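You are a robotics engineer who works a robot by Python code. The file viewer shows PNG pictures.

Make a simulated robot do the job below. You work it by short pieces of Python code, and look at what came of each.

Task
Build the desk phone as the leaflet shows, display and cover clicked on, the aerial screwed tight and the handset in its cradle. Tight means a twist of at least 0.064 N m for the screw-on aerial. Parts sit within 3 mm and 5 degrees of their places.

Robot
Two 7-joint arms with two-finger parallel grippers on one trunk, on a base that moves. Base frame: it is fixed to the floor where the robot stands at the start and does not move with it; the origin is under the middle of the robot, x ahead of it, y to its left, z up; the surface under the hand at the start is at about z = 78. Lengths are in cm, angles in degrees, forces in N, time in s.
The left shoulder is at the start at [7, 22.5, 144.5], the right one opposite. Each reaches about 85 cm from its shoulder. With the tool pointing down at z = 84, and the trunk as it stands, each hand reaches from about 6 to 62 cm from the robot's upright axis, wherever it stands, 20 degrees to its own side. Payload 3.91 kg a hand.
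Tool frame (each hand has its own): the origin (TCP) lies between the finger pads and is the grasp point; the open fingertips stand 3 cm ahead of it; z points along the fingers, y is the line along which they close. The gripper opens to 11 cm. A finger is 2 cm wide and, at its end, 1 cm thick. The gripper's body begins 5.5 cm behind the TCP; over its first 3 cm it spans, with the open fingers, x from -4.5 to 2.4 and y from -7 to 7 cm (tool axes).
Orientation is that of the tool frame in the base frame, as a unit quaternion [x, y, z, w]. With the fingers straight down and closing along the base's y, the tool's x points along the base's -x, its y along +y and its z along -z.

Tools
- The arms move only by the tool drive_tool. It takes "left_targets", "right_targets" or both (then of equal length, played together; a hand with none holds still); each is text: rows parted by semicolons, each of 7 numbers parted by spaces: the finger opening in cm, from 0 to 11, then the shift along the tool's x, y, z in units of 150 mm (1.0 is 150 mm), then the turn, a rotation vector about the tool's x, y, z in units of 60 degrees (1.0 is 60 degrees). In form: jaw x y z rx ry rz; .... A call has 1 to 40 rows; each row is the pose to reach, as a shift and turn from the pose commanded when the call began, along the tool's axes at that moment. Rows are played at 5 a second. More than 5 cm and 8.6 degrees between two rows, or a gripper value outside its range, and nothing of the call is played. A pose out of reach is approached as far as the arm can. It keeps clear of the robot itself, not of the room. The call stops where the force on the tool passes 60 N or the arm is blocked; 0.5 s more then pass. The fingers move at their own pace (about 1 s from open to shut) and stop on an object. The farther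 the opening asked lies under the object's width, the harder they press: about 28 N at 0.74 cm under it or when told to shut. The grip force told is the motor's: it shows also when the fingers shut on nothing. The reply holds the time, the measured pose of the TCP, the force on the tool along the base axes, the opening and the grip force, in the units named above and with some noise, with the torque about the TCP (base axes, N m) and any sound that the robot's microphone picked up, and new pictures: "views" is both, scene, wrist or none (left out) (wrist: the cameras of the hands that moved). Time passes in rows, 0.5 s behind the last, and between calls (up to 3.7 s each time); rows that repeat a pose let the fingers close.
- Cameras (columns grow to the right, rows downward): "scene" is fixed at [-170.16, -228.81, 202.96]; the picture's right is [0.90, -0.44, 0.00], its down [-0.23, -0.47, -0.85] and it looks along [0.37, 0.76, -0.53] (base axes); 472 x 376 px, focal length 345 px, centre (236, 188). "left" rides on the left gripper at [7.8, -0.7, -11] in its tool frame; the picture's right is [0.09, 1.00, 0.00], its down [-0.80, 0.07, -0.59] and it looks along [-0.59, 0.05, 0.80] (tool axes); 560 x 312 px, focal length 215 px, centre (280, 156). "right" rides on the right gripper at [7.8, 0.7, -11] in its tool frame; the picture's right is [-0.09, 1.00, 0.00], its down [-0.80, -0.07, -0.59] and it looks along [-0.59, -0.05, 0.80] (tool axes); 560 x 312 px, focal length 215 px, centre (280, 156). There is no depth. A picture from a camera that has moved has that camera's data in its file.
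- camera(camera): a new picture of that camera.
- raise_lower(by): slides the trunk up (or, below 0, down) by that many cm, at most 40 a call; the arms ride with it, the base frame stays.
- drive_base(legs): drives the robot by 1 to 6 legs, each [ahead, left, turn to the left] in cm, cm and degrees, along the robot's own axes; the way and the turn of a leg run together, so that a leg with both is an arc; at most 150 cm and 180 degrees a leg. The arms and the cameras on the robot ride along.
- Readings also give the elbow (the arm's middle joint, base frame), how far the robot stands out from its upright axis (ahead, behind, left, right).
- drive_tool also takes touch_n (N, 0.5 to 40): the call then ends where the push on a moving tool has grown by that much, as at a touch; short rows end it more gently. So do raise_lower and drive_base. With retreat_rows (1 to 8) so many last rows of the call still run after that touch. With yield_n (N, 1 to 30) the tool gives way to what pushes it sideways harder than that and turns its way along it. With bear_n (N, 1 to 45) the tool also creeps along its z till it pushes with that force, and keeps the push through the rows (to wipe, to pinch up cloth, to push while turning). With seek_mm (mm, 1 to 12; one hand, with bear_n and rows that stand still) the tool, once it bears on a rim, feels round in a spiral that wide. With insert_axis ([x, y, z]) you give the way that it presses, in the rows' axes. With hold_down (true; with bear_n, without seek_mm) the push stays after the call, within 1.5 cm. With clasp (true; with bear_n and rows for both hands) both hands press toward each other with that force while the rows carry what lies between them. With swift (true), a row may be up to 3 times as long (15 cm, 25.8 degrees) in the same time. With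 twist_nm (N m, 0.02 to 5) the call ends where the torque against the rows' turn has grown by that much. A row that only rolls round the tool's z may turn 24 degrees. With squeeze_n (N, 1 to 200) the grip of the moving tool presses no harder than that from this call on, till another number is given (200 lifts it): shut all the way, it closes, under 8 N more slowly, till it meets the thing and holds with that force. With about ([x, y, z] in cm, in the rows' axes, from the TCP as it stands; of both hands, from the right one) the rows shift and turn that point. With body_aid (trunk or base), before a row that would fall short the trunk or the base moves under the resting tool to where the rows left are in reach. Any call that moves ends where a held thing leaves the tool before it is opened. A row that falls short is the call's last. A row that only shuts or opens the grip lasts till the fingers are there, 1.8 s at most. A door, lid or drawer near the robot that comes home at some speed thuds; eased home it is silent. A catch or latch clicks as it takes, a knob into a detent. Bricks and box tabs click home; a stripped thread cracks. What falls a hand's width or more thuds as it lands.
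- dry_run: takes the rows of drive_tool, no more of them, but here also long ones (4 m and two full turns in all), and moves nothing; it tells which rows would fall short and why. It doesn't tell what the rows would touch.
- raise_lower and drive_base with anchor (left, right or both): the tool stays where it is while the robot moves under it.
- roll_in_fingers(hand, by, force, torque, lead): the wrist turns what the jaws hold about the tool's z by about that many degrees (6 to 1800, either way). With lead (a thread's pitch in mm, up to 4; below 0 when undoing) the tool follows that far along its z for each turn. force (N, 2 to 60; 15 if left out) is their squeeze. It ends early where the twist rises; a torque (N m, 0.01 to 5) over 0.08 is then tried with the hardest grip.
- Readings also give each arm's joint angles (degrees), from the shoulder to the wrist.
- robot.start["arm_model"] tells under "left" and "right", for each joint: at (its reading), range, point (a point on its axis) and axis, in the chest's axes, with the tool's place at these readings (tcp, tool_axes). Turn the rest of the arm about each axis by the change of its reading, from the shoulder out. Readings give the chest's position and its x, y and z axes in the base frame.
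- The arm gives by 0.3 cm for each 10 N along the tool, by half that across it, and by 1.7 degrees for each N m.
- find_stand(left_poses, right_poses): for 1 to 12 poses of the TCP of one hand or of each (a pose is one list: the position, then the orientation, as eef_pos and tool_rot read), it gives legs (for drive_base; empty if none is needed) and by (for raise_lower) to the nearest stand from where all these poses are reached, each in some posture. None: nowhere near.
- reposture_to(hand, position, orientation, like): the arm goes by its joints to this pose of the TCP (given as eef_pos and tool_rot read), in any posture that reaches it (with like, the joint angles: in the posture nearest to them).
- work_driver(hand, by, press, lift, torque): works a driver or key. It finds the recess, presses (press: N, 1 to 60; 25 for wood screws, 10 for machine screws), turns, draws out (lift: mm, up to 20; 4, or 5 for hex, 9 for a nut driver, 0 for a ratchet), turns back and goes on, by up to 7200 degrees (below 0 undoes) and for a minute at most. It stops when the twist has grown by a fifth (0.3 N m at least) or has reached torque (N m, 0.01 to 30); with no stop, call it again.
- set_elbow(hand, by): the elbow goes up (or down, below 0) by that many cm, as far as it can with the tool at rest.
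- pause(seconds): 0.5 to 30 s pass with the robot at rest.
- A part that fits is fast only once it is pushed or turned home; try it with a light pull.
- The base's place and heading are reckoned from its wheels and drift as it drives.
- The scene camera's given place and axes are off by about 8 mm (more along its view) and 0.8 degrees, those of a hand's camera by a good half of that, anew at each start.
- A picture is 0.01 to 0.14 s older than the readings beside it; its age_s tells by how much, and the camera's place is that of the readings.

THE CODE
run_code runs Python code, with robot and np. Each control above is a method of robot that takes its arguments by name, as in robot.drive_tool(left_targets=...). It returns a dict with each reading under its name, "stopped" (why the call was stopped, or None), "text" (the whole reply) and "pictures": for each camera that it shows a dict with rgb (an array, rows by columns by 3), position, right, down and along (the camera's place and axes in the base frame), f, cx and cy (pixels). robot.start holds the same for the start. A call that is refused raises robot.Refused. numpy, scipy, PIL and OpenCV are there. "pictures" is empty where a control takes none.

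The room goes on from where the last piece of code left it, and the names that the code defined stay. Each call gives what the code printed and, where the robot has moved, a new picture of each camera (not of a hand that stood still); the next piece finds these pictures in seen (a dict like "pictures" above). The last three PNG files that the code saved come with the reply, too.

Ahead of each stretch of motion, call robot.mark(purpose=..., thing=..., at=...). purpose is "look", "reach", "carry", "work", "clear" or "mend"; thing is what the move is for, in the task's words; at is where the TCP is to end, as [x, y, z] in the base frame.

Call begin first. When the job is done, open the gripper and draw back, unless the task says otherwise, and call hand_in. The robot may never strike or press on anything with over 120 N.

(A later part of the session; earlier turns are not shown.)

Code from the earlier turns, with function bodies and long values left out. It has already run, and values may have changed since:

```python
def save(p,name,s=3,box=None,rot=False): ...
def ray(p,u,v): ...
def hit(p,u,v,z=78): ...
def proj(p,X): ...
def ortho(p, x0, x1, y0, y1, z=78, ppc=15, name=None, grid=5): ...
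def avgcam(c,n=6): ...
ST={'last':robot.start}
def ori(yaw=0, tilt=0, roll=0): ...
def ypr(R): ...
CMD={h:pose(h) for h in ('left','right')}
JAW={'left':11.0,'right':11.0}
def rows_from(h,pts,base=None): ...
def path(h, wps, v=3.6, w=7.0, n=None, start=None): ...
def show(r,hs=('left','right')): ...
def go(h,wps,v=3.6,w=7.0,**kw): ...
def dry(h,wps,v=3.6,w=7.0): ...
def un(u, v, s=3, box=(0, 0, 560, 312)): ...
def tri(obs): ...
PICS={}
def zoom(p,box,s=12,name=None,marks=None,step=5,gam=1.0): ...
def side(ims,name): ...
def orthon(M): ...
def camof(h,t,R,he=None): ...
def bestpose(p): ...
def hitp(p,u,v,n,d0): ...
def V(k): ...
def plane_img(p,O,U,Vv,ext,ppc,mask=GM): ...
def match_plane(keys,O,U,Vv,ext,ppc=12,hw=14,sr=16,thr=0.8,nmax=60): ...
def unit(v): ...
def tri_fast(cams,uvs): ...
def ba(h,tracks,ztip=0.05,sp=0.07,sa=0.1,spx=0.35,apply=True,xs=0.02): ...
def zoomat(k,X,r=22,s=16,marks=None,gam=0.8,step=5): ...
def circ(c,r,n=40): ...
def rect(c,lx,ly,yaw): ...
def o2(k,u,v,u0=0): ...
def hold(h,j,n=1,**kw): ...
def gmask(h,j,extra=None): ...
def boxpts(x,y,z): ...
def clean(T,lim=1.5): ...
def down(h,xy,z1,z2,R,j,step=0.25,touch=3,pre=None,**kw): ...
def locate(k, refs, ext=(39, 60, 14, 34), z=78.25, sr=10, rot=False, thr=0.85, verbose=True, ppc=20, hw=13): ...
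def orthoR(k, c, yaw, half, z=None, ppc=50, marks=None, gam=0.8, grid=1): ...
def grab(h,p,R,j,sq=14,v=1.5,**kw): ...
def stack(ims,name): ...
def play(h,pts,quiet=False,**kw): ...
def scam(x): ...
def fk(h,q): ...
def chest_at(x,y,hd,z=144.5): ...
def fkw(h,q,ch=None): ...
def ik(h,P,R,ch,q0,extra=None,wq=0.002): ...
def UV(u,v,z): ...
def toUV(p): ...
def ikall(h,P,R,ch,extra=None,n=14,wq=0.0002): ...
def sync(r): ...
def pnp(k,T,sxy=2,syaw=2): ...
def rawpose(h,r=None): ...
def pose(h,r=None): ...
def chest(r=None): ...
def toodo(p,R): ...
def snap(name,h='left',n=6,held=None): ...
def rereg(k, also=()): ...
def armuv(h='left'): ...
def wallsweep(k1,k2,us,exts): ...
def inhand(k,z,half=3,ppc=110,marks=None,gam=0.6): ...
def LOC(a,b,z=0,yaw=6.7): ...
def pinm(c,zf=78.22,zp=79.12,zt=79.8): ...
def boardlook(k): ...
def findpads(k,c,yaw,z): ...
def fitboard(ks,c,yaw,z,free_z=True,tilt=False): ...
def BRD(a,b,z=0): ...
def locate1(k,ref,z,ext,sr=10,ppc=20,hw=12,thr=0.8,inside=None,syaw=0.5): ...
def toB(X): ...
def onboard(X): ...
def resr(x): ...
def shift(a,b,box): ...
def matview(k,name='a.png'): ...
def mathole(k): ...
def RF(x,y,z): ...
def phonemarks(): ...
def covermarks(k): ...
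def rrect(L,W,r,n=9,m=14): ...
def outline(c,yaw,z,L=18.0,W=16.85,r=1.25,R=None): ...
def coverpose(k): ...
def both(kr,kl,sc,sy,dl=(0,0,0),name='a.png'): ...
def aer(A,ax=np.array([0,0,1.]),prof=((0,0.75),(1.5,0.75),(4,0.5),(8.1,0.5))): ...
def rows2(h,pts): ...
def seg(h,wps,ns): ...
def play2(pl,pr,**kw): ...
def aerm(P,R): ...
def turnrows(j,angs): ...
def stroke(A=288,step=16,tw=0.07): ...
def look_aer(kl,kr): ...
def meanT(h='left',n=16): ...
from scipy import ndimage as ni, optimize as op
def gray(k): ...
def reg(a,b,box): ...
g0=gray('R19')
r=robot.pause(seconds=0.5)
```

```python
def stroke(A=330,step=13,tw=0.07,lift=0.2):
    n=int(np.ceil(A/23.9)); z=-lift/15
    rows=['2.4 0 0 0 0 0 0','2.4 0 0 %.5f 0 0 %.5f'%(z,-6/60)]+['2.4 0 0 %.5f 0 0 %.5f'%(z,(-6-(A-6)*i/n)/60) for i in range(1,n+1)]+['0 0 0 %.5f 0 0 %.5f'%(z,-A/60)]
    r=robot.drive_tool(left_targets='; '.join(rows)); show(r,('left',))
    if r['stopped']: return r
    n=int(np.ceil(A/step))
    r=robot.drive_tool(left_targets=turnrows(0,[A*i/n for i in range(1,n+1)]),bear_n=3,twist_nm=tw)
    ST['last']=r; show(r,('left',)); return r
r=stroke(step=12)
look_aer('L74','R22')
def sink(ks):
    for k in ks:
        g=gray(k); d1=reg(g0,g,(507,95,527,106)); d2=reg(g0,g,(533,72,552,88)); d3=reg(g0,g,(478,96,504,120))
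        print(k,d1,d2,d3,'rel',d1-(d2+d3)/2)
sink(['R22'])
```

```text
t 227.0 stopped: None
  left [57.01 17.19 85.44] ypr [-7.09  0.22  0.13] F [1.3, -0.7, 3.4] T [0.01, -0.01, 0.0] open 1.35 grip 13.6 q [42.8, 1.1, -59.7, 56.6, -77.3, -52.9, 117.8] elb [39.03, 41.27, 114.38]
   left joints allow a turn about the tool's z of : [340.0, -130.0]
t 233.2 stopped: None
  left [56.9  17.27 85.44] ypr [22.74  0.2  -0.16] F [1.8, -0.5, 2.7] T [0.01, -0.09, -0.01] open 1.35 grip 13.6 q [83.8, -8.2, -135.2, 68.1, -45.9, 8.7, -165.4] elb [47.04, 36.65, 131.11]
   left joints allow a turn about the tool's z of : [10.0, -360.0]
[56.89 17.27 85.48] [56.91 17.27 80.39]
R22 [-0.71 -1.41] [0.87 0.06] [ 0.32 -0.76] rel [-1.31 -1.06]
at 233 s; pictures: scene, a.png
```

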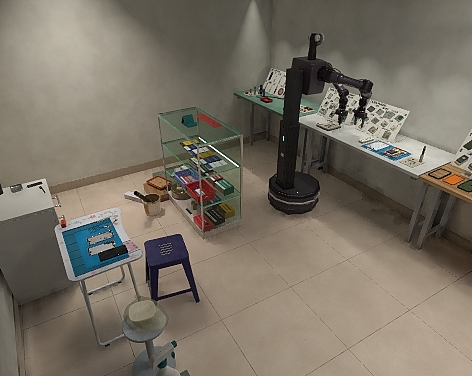

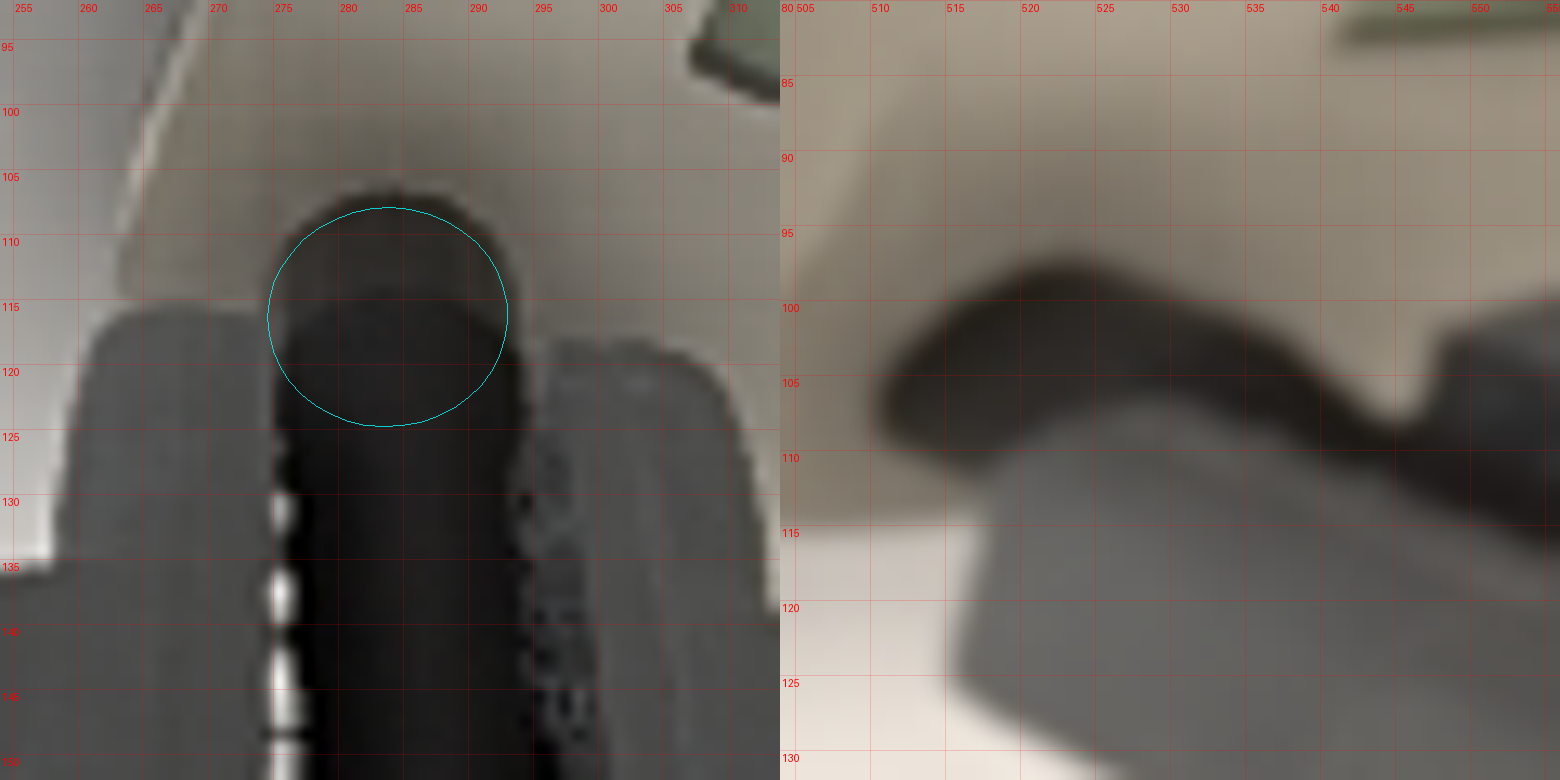

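```python
r=stroke(step=10,tw=0.075,lift=0.1)
print(r['text'][-300:])
look_aer('L75','R23')
sink(['R23'])
```

```text
t 238.0 stopped: None
  left [56.94 17.31 85.44] ypr [-6.75  0.21  0.24] F [-1.0, -0.4, 0.1] T [-0.02, 0.0, 0.05] open 1.36 grip 12.3 q [41.8, 0.7, -57.8, 56.2, -77.0, -54.9, 116.4] elb [38.71, 41.2, 114.21]
   left joints allow a turn about the tool's z of : [340.0, -130.0]
t 241.6 stopped: stopped in row 16 (left hand): the torque grew by the amount asked; the commanded pose is now the measured one
  left [56.99 17.34 85.31] ypr [-147.84   -0.17   -0.19] F [0.4, 0.3, 0.1] T [0.03, -0.03, -0.11] open 1.36 grip 11.9 q [58.4, 2.5, -89.0, 58.6, -71.8, -26.6, -7.1] elb [43.79, 41.81, 120.01]
   left joints allow a turn about the tool's z of : [200.0, -270.0]
   stopped in row 16 (left hand) : the torque grew by the amount asked; the commanded pose is now the measured one
 heading: [11.44, 19.72, 0.4]
stands out: [54.6, 26.5, 28.4, 53.3]
chest position: [11.78, 19.58, 135.8]
chest axes: [[1.0, 0.0072, -0.0045], [-0.0072, 1.0, 0.0014], [0.0045, -0.0013, 1.0]]
stopped in row 16 (left hand): the torque grew by the amount asked; the commanded pose is now the measured one
[56.87 17.35 85.34] [56.88 17.37 80.25]
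R23 [-0.65 -0.06] [1.36 1.13] [0.98 0.59] rel [-1.82 -0.92]
at 242 s; pictures: scene, left, a.png
```

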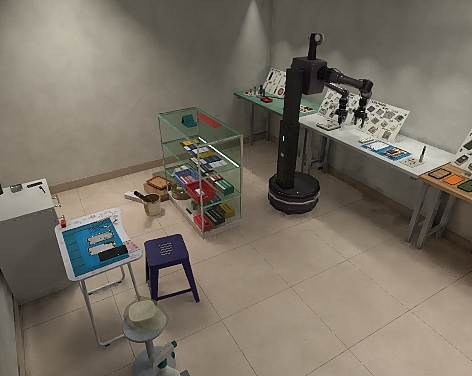

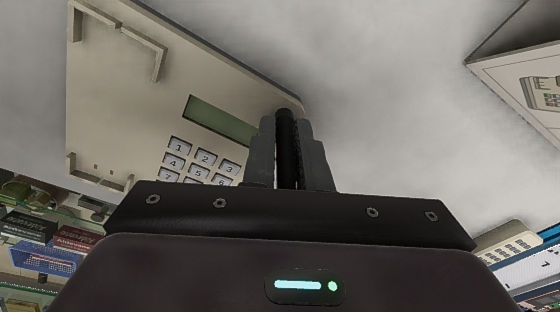

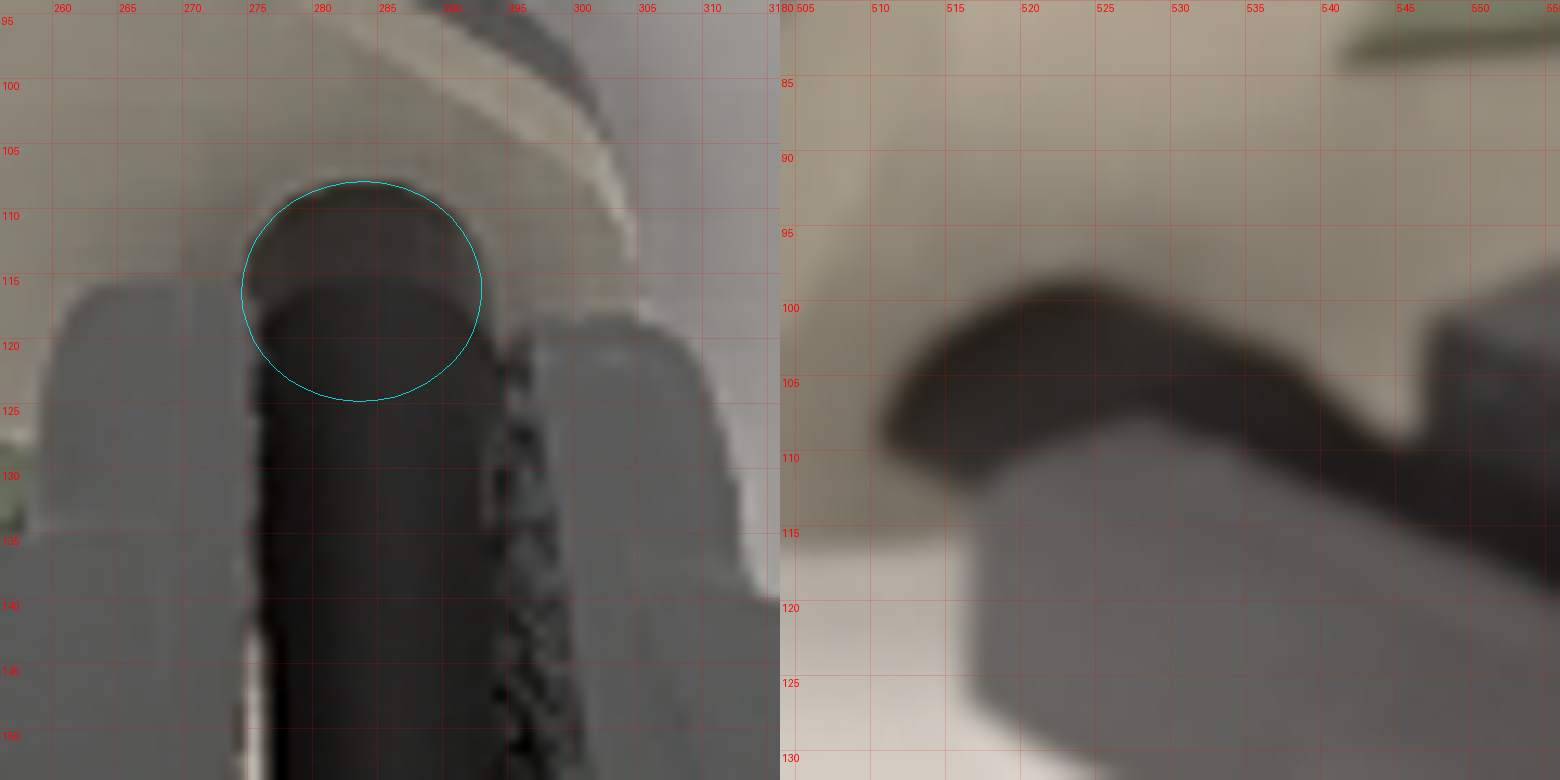

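```python
r=robot.drive_tool(left_targets=turnrows(0,[1,2,3,4,5,6]))
show(r,('left',))
Ts=[r['left_ft_torque'][2]]
for i in range(2):
    r=robot.pause(seconds=0.5); Ts.append(r['left_ft_torque'][2])
ST['last']=r
print(Ts, r['text'][-200:])
snap('R24','right'); sink(['R24'])
```

```text
t 243.0 stopped: None
  left [57.07 17.32 85.39] ypr [-153.29   -0.16   -0.2 ] F [-0.3, 0.3, 0.1] T [-0.03, -0.04, 0.15] open 1.36 grip 12.2 q [59.0, 2.4, -90.1, 58.6, -71.4, -25.6, -11.8] elb [43.99, 41.6, 120.4]
   left joints allow a turn about the tool's z of : [200.0, -280.0]
[0.15, 0.1, 0.02] robot x, y, heading: [11.44, 19.72, 0.4]
stands out: [55.0, 26.5, 28.3, 53.3]
chest position: [11.75, 19.57, 135.8]
chest axes: [[1.0, 0.0071, -0.0043], [-0.0071, 1.0, 0.0014], [0.0043, -0.0014, 1.0]]
R24 [-1.58 -0.22] [0.57 1.23] [0.21 0.45] rel [-1.97 -1.06]
at 244 s; pictures: scene, left
```

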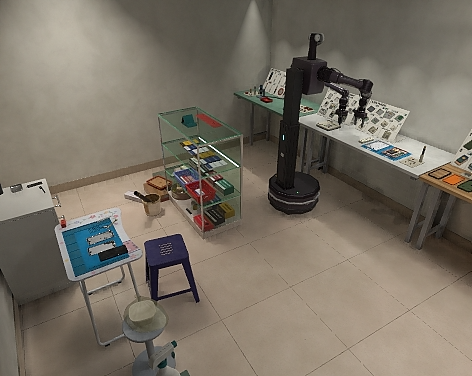

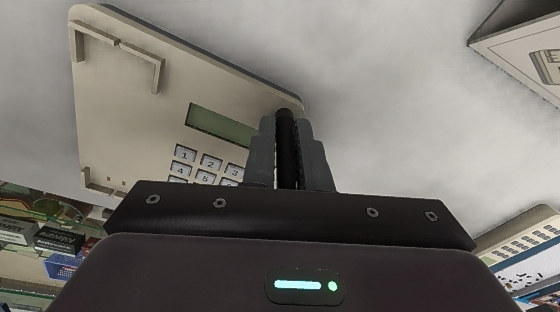

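```python
r=robot.drive_tool(left_targets=turnrows(0,[1.5,3,4.5,6,7.5]))
show(r,('left',))
Ts=[r['left_ft_torque'][2]]
for i in range(3):
    r=robot.pause(seconds=0.5); Ts.append(r['left_ft_torque'][2])
ST['last']=r
print(Ts, r['text'][-100:])
snap('R25','right'); sink(['R25'])
```

```text
t 245.3 stopped: None
  left [57.03 17.29 85.39] ypr [-160.77   -0.15   -0.21] F [-0.3, -0.3, -1.0] T [-0.04, -0.02, 0.13] open 1.35 grip 12.3 q [59.9, 2.3, -91.8, 59.0, -70.9, -24.2, -18.4] elb [43.91, 41.76, 120.8]
   left joints allow a turn about the tool's z of : [190.0, -290.0]
[0.13, 0.09, 0.06, 0.05] , 19.55, 135.8]
chest axes: [[1.0, 0.0071, -0.0045], [-0.0071, 1.0, 0.0016], [0.0045, -0.0015, 1.0]]
R25 [-0.62 -1.2 ] [1.41 0.35] [ 0.51 -0.25] rel [-1.58 -1.25]
at 247 s; pictures: scene, left
```

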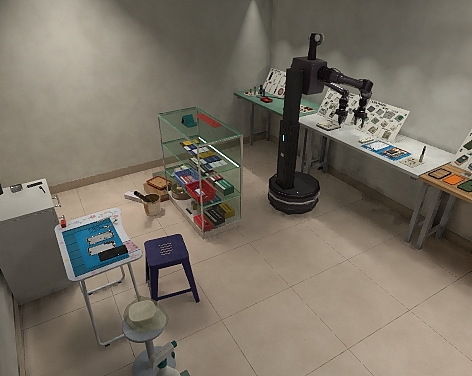

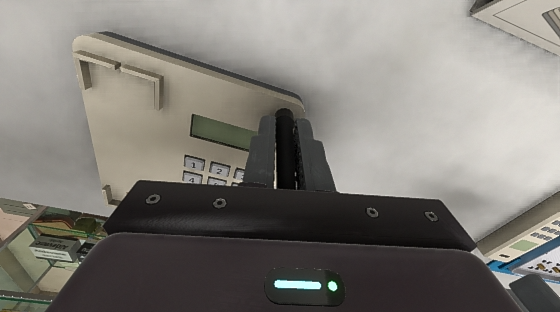

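```python
from PIL import Image
snap('L76','left')
im=Image.fromarray(np.asarray(V('L68')['rgb']).astype('uint8')).crop((0,160,100,245)).rotate(180).resize((900,765),Image.BICUBIC); im.save('b.png')
a=orthoR('R25',np.array([56.6,-18.9,80.0]),7,9,z=80.0,ppc=50)
side([a],'a.png')
c=orthoR('L75',BRD(0.8,7.7),6.4,9.5,z=81.0,ppc=50)
d=orthoR('L71',BRD(0.8,7.7),6.4,9.5,z=81.0,ppc=50)
side([c,d],'c.png')
```

```text
Traceback (most recent call last):
  File "code18", line 26, in orthoR
    im,ok,W=plane_img(p,c-(0.5/ppc)*(ux+uy),-uy,-ux,(-hy,hy,-hx,hx),ppc)
            ~~~~~~~~~^^^^^^^^^^^^^^^^^^^^^^^^^^^^^^^^^^^^^^^^^^^^^^^^^^^
  File "code10", line 10, in plane_img
    im=cv2.remap(gray(p),uv[...,0],uv[...,1],cv2.INTER_CUBIC)
                 ~~~~^^^
  File "code108", line 2, in gray
    def gray(k): return np.asarray(V(k)['rgb'],float).mean(2)
                                   ~^^^
  File "code9", line 29, in V
    p=PICS[k]; t,R=p.get('fit') or bestpose(p)
      ~~~~^^^
TypeError: unhashable type: 'dict'
at 247 s; pictures: b.png
```

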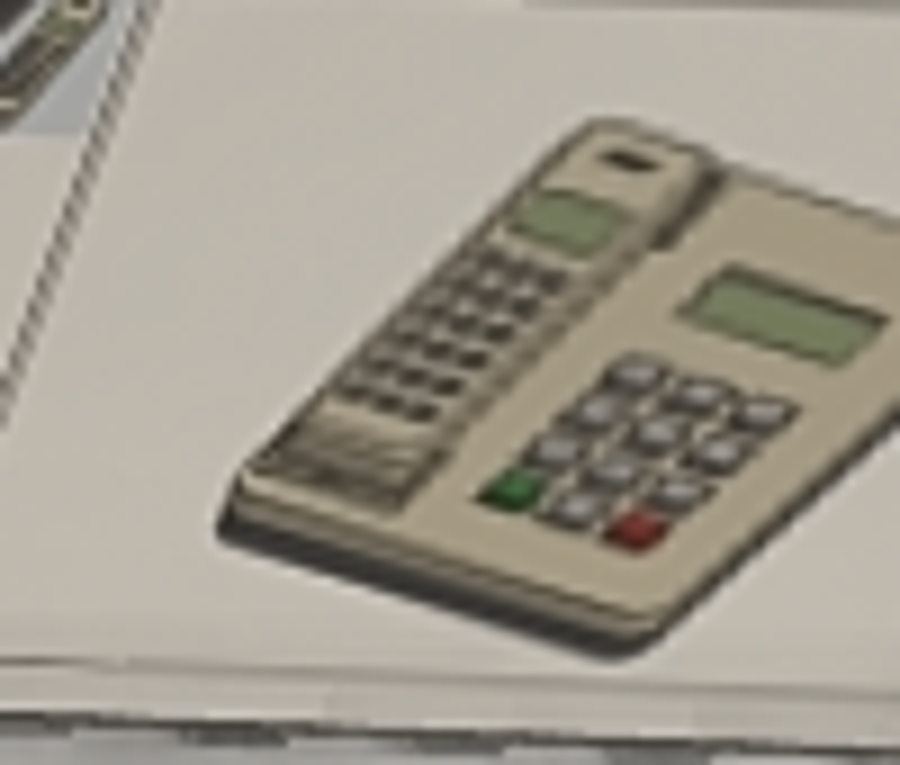

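```python
def gray(p):
    if isinstance(p,str): p=V(p)
    return np.asarray(p['rgb'],np.float32).mean(2)
a=orthoR('R25',np.array([56.6,-18.9,80.0]),7,9,z=80.0,ppc=50)
side([a],'a.png')
c=orthoR('L75',BRD(0.8,7.7),6.4,9.5,z=81.0,ppc=50)
d=orthoR('L71',BRD(0.8,7.7),6.4,9.5,z=81.0,ppc=50)
side([c,d],'c.png')
```

```text
Traceback (most recent call last):
  File "code114", line 4, in <module>
    a=orthoR('R25',np.array([56.6,-18.9,80.0]),7,9,z=80.0,ppc=50)
  File "code18", line 27, in orthoR
    im=Image.fromarray((255*(np.clip(im,0,255)/255)**gam).astype(np.uint8)); d=ImageDraw.Draw(im,'RGBA')
                                                                               ~~~~~~~~~~~~~~^^^^^^^^^^^
ValueError: mode mismatch
at 247 s; pictures: none, as the robot has not moved
```

```python
def gray(p):
    if isinstance(p,str): return np.asarray(V(p)['rgb'],float).mean(2)
    return np.asarray(p['rgb'],np.float32)
a=orthoR('R25',np.array([56.6,-18.9,80.0]),7,9,z=80.0,ppc=50)
side([a],'a.png')
c=orthoR('L75',BRD(0.8,7.7),6.4,9.5,z=81.0,ppc=50)
d=orthoR('L71',BRD(0.8,7.7),6.4,9.5,z=81.0,ppc=50)
side([c,d],'c.png')
```

```text
at 247 s; pictures: a.png, c.png
```

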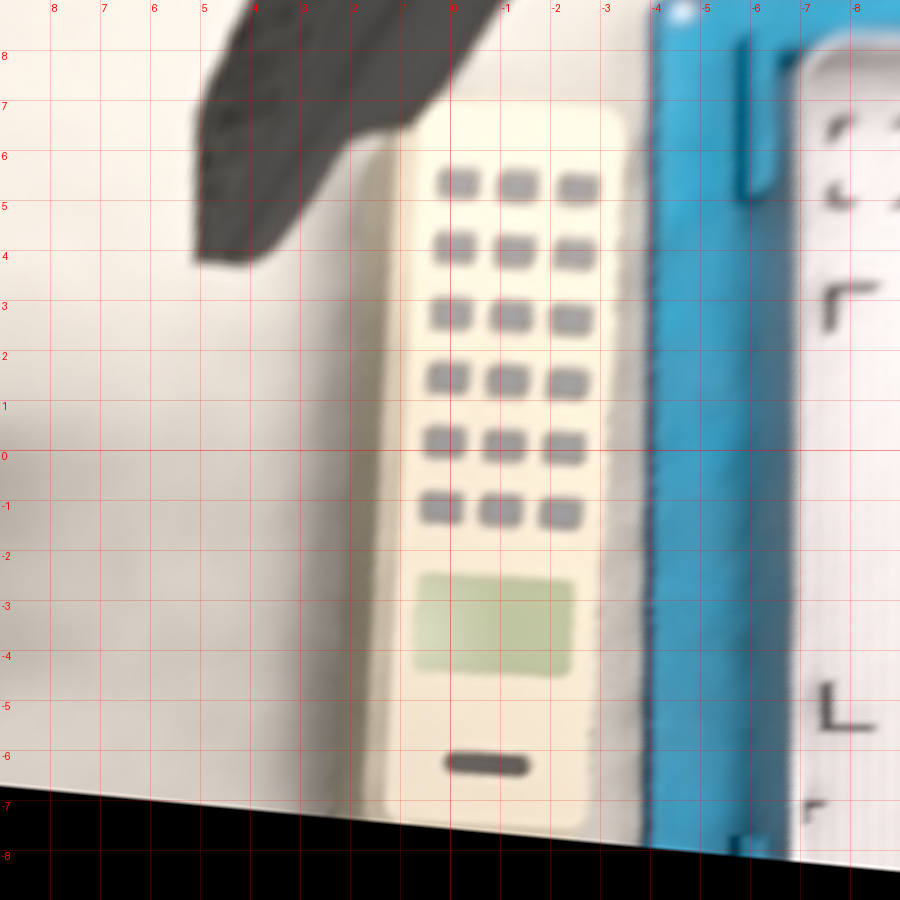

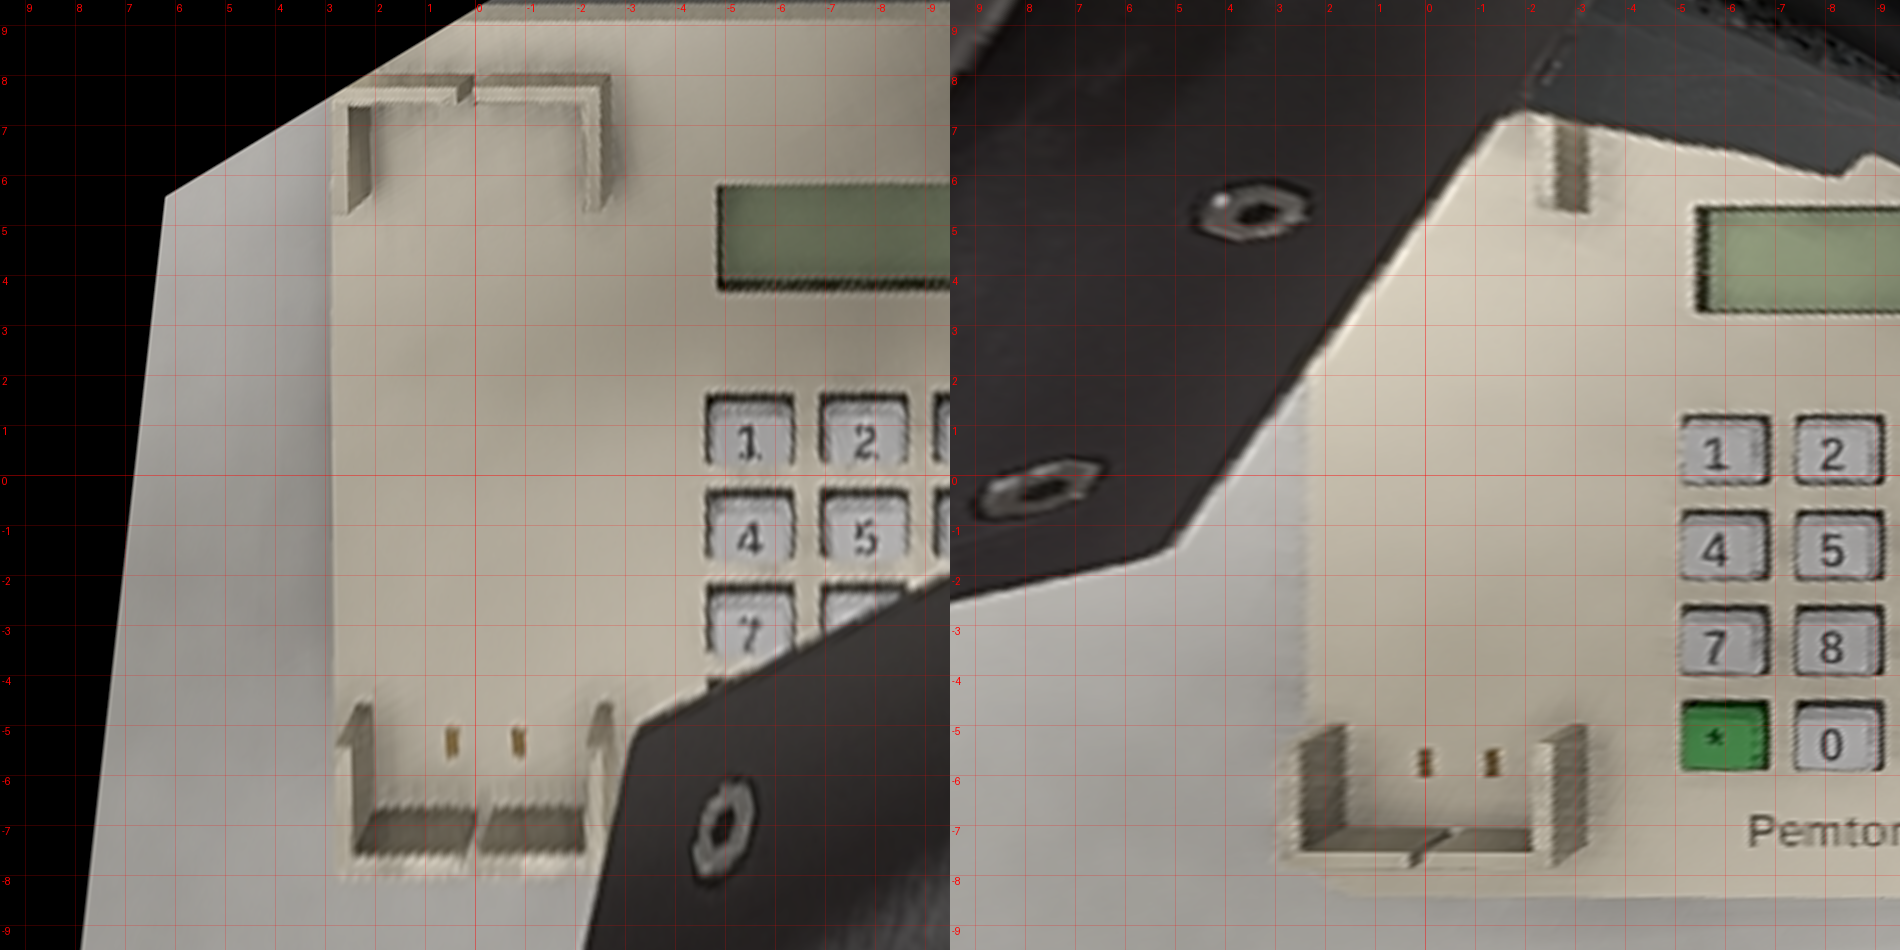

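```python
def uv(yaw): a=np.radians(yaw); return np.array([np.cos(a),np.sin(a),0]),np.array([-np.sin(a),np.cos(a),0])
UV_=uv; del uv
ux,uy=UV_(7); H0=np.array([56.6,-18.9,80.0])-0.27*ux-1.05*uy; print(H0)
P,R=bestpose(PICS['L76']); print(P,ypr(R))
CMD['left']=(np.array(P),ori(-161.3,-0.15,-0.2)); JAW['left']=0
RL=CMD['left'][1]
pl=seg('left',[(P,RL,4.0),(P+[0,0,2],RL,4.0),(P+[0,0,8],ori(-155),4.0),(P+[-1,2.5,9.3],ori(-149,1),6.0),((46,49.5,94),ori(-86,17.5),9.0),((45.5,51,93.9),ori(-83.25,18.1),9.0)],[1,1,2,1,9,1])
pc,Rc=CMD['right']
pr=seg('right',[(pc,Rc,6.6),((H0[0],H0[1],88.5),ori(3.9),6.6)],[7,8])
print(robot.dry_run(left_targets=rows2('left',pl),right_targets=rows2('right',pr))['text'])
robot.mark(purpose='clear',thing='aerial',at=[45.5,51,93.9])
r=play2(pl,pr)
snap('R26','right'); snap('L77','left')
a=orthoR('R26',H0,3.9,9,z=80.0,ppc=50); b=orthoR('R25',H0,3.9,9,z=80.0,ppc=50)
side([a,b],'a.png'); save(V('L77'),'b.png',3,rot=True)
```

```text
[ 56.46 -19.98  80.  ]
[56.86 17.23 85.41] [-160.93   -0.17   -0.34]
every row is in reach
t 251.4 stopped: None
  left [45.43 51.26 93.91] ypr [-83.03  18.24  -0.24] F [-0.6, -0.2, -1.0] T [-0.02, 0.01, -0.01] open 9.0 grip 0.0 q [59.2, 83.0, -91.6, 113.2, -51.5, 0.0, 31.1] elb [22.78, 71.82, 132.96]
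  right [ 56.33 -19.94  88.51] ypr [ 3.46 -0.12 -0.11] F [-0.1, 0.6, 0.0] T [-0.02, -0.03, 0.0] open 6.64 grip 0.1 q [72.0, 62.5, -105.8, 82.8, -57.3, -4.4, 107.4] elb [32.98, -28.12, 130.47]
   left joints allow a turn about the tool's z of : [200.0, -140.0]
   right joints allow a turn about the tool's z of : [70.0, -290.0]
at 251 s; pictures: scene, right, left, a.png, b.png
```

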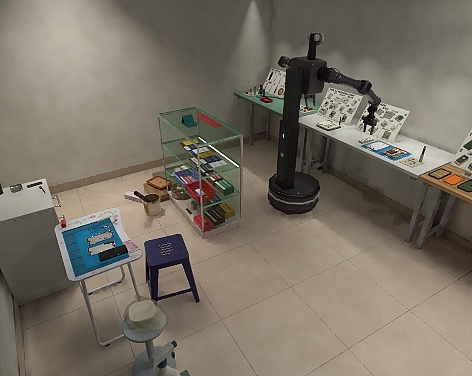

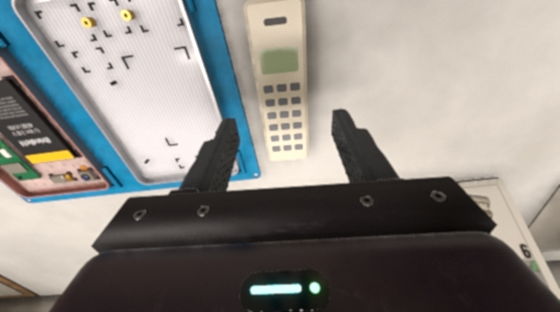

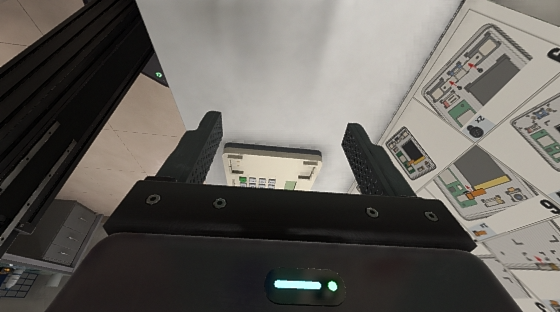

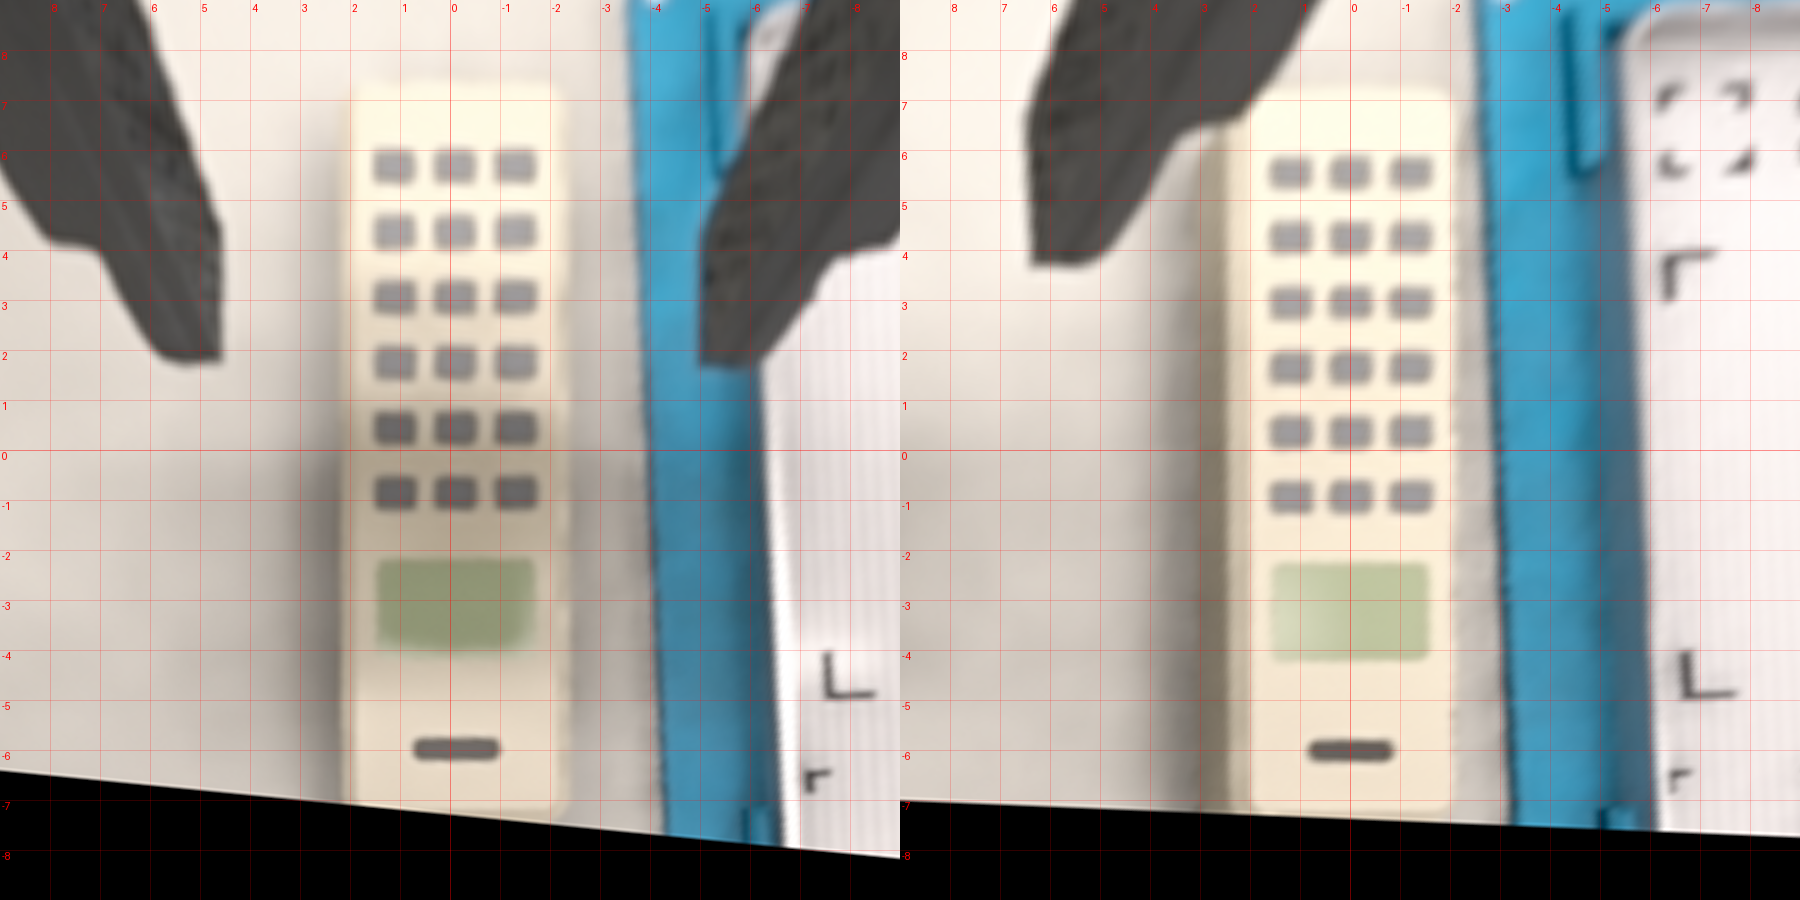

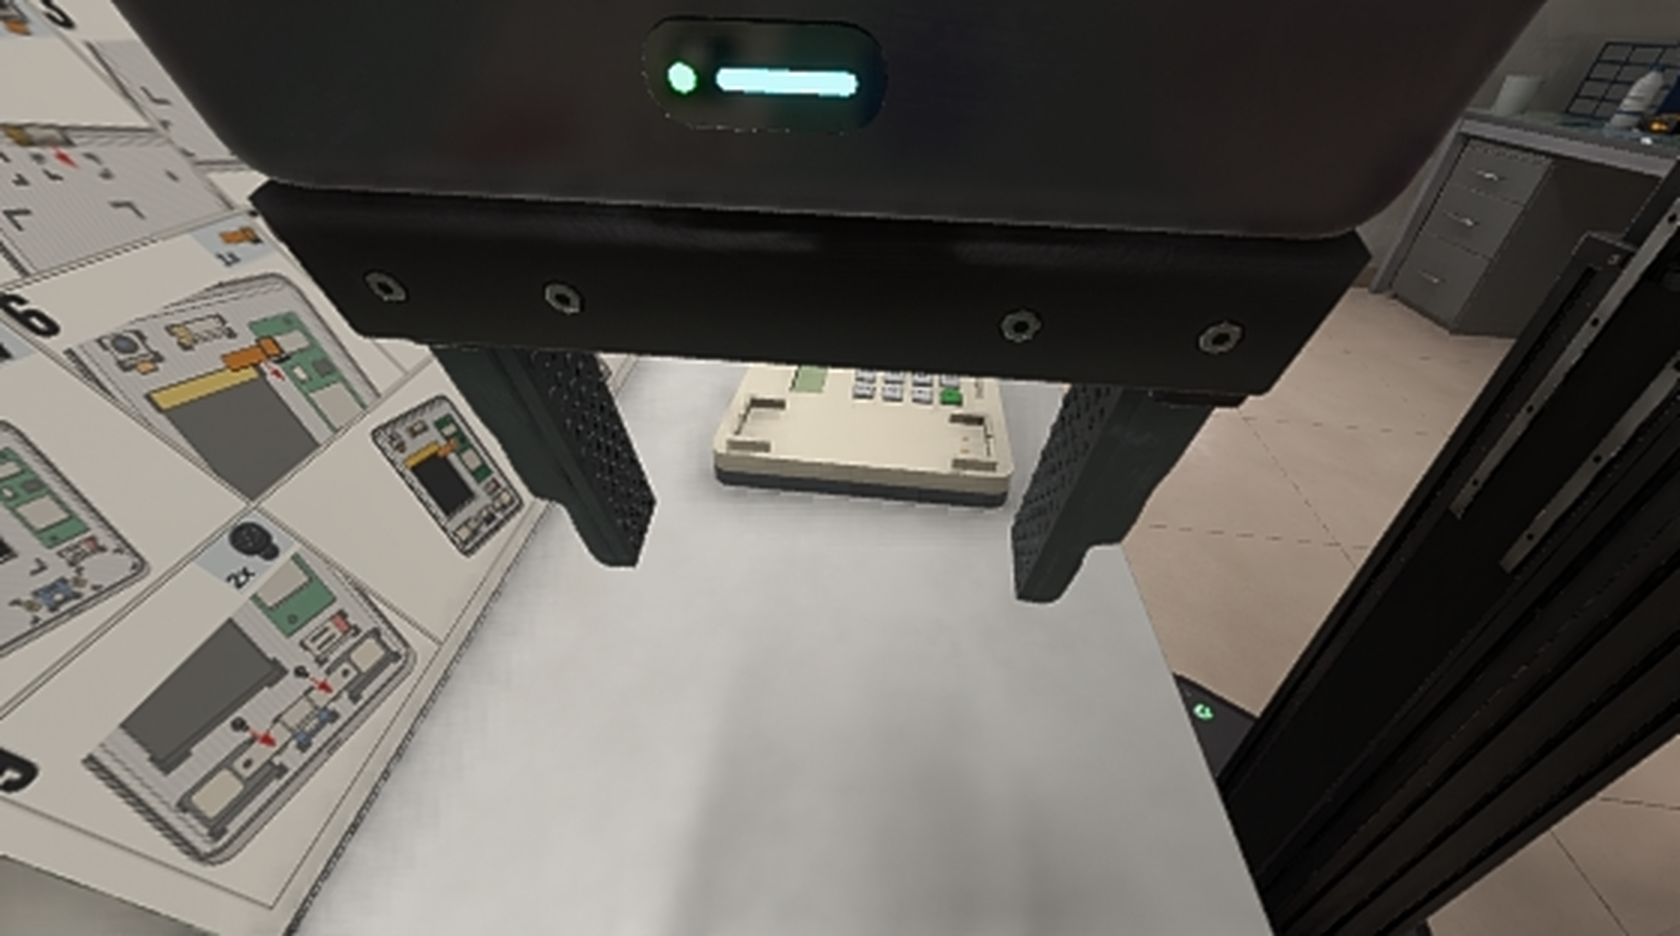

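```python
ux,uy=UV_(3.9); H1=H0+0.0*ux-0.10*uy
P,R=bestpose(PICS['R26']); off=CMD['right'][0]-P; print(H1,P,off,ypr(R))
g=np.array([H1[0]+0.6*off[0],H1[1]+0.6*off[1],81.75]); RH=ori(4.3,0.1,0.05)
robot.mark(purpose='reach',thing='handset',at=[float(x) for x in g])
r=play('right',[(g+[0,0,4.8],RH,6.6),(g+[0,0,2.4],RH,6.4),(g+[0,0,0.7],RH,6.0),(g,RH,6.0),(g,RH,0)],squeeze_n=20)
snap('R27','right')
a=orthoR('R27',H1,4.0,9,z=80.12,ppc=50); b=inhand('R27',1.63,half=9,ppc=50)
side([a,b],'a.png'); P,R=bestpose(PICS['R27']); print(P,ypr(R))
```

```text
[ 56.47 -20.07  80.  ] [ 56.44 -20.02  88.56] [ 0.02  0.05 -0.06] [ 3.54 -0.17 -0.04]
t 254.0 stopped: None
  right [ 56.26 -20.04  81.84] ypr [ 4.03 -0.12 -0.11] F [1.3, -0.1, 0.2] T [-0.02, 0.0, 0.02] open 4.55 grip 16.4 q [63.8, 55.3, -106.5, 71.9, -49.2, -3.1, 104.4] elb [35.0, -26.55, 127.22]
   right joints allow a turn about the tool's z of : [80.0, -290.0]
  cmd [ 56.48 -20.05  81.75] [4.3  0.1  0.05] rows 5
[ 56.36 -19.97  81.83] [ 4.08 -0.17 -0.12]
at 254 s; pictures: scene, right, a.png
```

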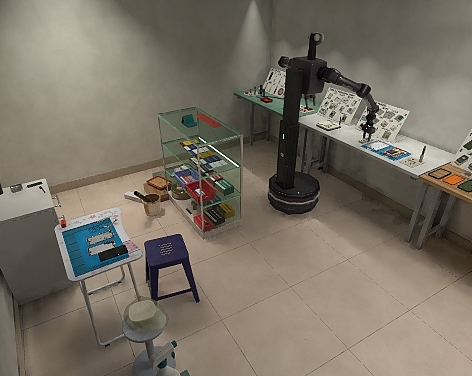

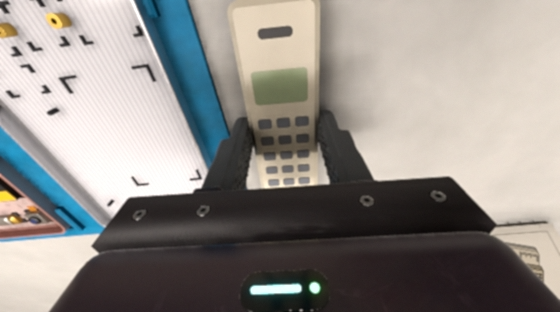

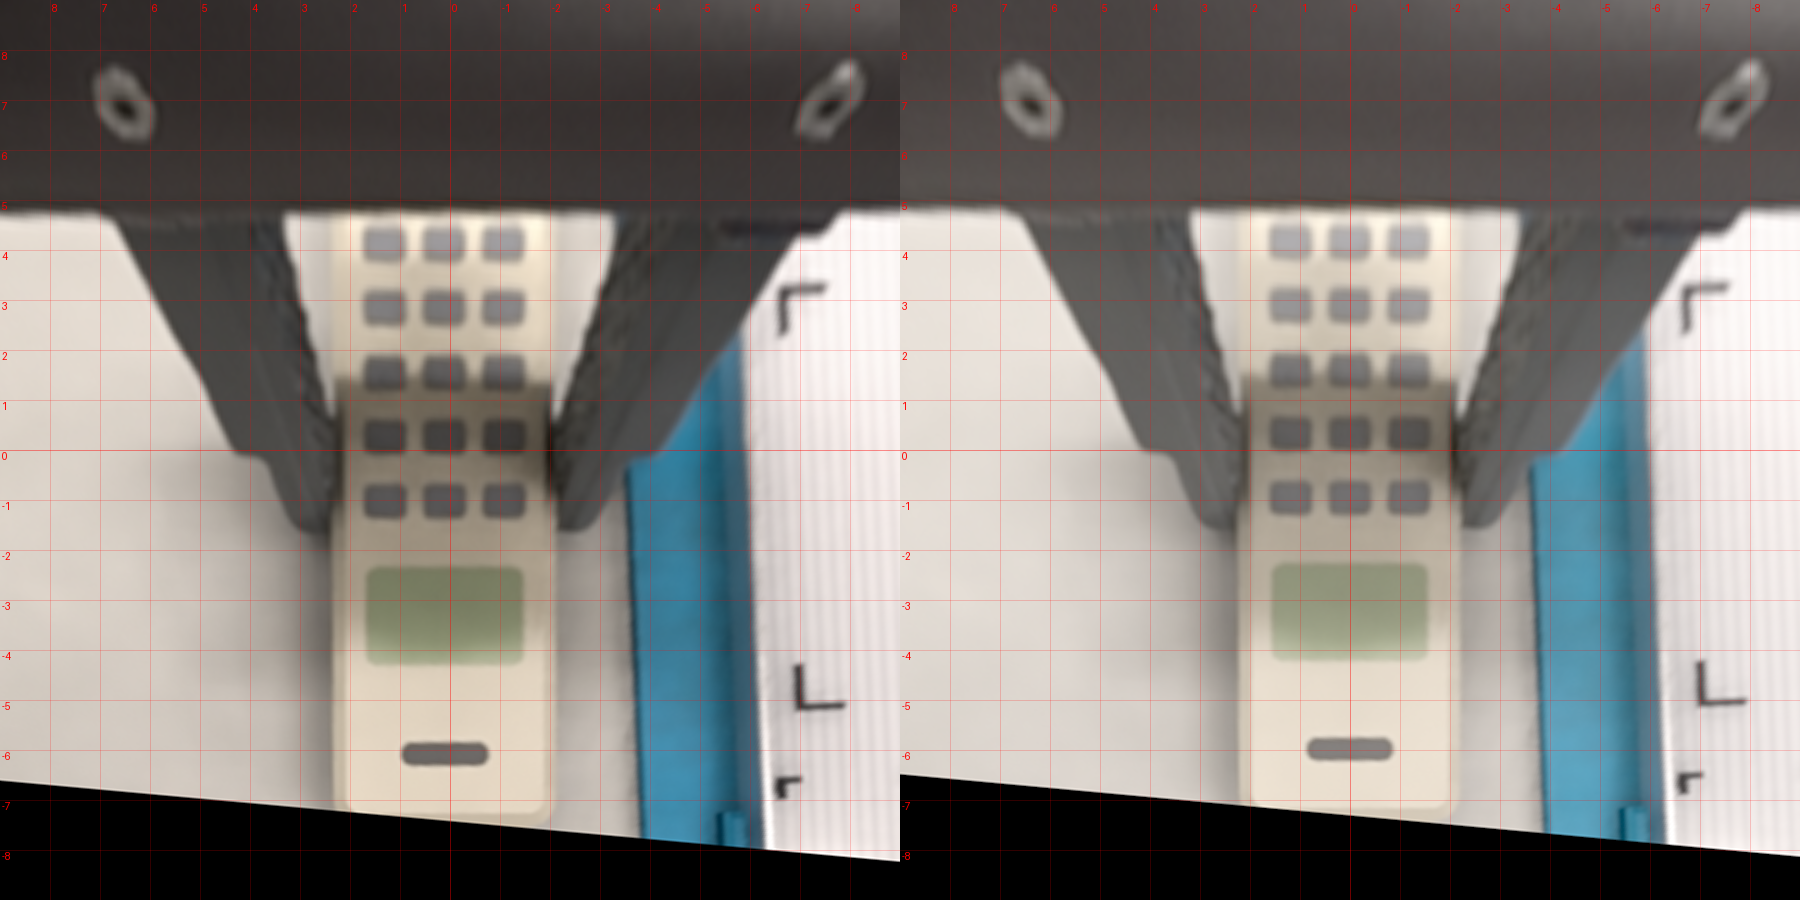

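```python
CR=BRD(0.75,7.86); print(CR)
p0=CMD['right'][0]
pts=[(p0+[0,0,1.2],RH,0),(p0+[0,0,3.6],ori(6),0)]
B0=p0+[0,0,3.6]; B1=np.array([53,-15,92.]); B2=np.array([39.5,20,90.]); B3=np.array([CR[0],CR[1],87.2])
N=23
for i in range(1,N+1):
    s=i/N; p=(1-s)**3*B0+3*s*(1-s)**2*B1+3*s*s*(1-s)*B2+s**3*B3
    pts.append((p,ori(6+(184-6)*s),0))
RP=ori(186.5,0,0)
pts.append((np.array([CR[0],CR[1],86.2]),RP,0)); pts.append((np.array([CR[0],CR[1],85.7]),RP,0))
print('min dist to aerial',min(np.hypot(p[0]-56.9,p[1]-17.3) for p,_,_ in pts),'max step',max(np.linalg.norm(a[0]-b[0]) for a,b in zip(pts,pts[1:])))
d=robot.dry_run(right_targets=rows2('right',pts))['text']; print(d)
if 'every row' in d:
    robot.mark(purpose='carry',thing='handset',at=[float(CR[0]),float(CR[1]),84.2])
    r=play('right',pts)
    snap('R28','right'); snap('L78','left')
    save(V('R28'),'b.png',3,rot=True)
```

```text
[48.04 28.42 79.42]
min dist to aerial 11.611833807091923 max step 2.8128574156169543
right hand would fall short: row 26, 27 (row 26: joint 5, 7 at its end (1 is at the shoulder); short by 0.3 cm and 145.0 degrees; another posture of the arm reaches the last pose; with body_aid the robot looks for a place from which the rows are in reach)
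at 254 s; pictures: scene
```

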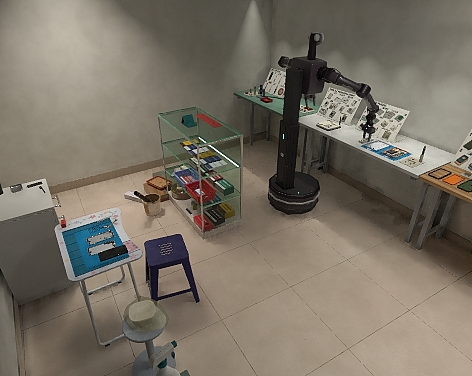

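```python
def rows2(h,pts):
    p0,R0=CMD[h]; out=[]; last=np.zeros(3)
    for p,R,j in pts:
        d=R0.inv().apply(np.array(p)-p0)/15.0
        rv=np.degrees((R0.inv()*R).as_rotvec()); n=np.linalg.norm(rv)
        if n>1e-6:
            alt=rv*(n-360)/n
            if np.linalg.norm(alt-last)<np.linalg.norm(rv-last): rv=alt
        last=rv
        out.append(' '.join('%.5f'%x for x in [j,*d,*(rv/60)]))
    return '; '.join(out)
d=robot.dry_run(right_targets=rows2('right',pts))['text']; print(d); print(rows2('right',pts).split('; ')[-4:])
if 'every row' in d:
    robot.mark(purpose='carry',thing='handset',at=[float(CR[0]),float(CR[1]),84.2])
    r=robot.drive_tool(right_targets=rows2('right',pts)); ST['last']=r; show(r)
    if r['stopped'] is None: CMD['right']=(pts[-1][0],pts[-1][1])
    snap('R28','right'); snap('L78','left')
    save(V('R28'),'b.png',3,rot=True)
```

```text
every row is in reach
['0.00000 0.39016 3.18669 -0.38524 -0.00241 0.00143 -2.86601', '0.00000 0.31803 3.26444 -0.36104 -0.00261 0.00131 -2.99500', '0.00000 0.31815 3.26438 -0.29437 -0.00268 0.00127 -3.03666', '0.00000 0.31821 3.26435 -0.26104 -0.00268 0.00127 -3.03666']
t 260.3 stopped: None
  left [45.4  51.33 93.82] ypr [-83.03  18.24  -0.24] F [-0.3, -0.1, -0.1] T [-0.01, 0.02, 0.0] open 9.0 grip 0.1 q [59.3, 83.0, -91.6, 113.6, -51.7, -0.2, 31.4] elb [22.8, 71.73, 132.9]
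  right [48.17 28.58 85.57] ypr [-173.91    0.12    0.11] F [-0.1, 0.1, -1.2] T [0.01, 0.0, -0.04] open 4.55 grip 16.8 q [75.0, -9.1, -121.1, 73.4, -58.5, -6.5, -10.6] elb [46.57, 3.89, 126.93]
   right joints allow a turn about the tool's z of : [230.0, -90.0]
at 260 s; pictures: scene, right, b.png
```

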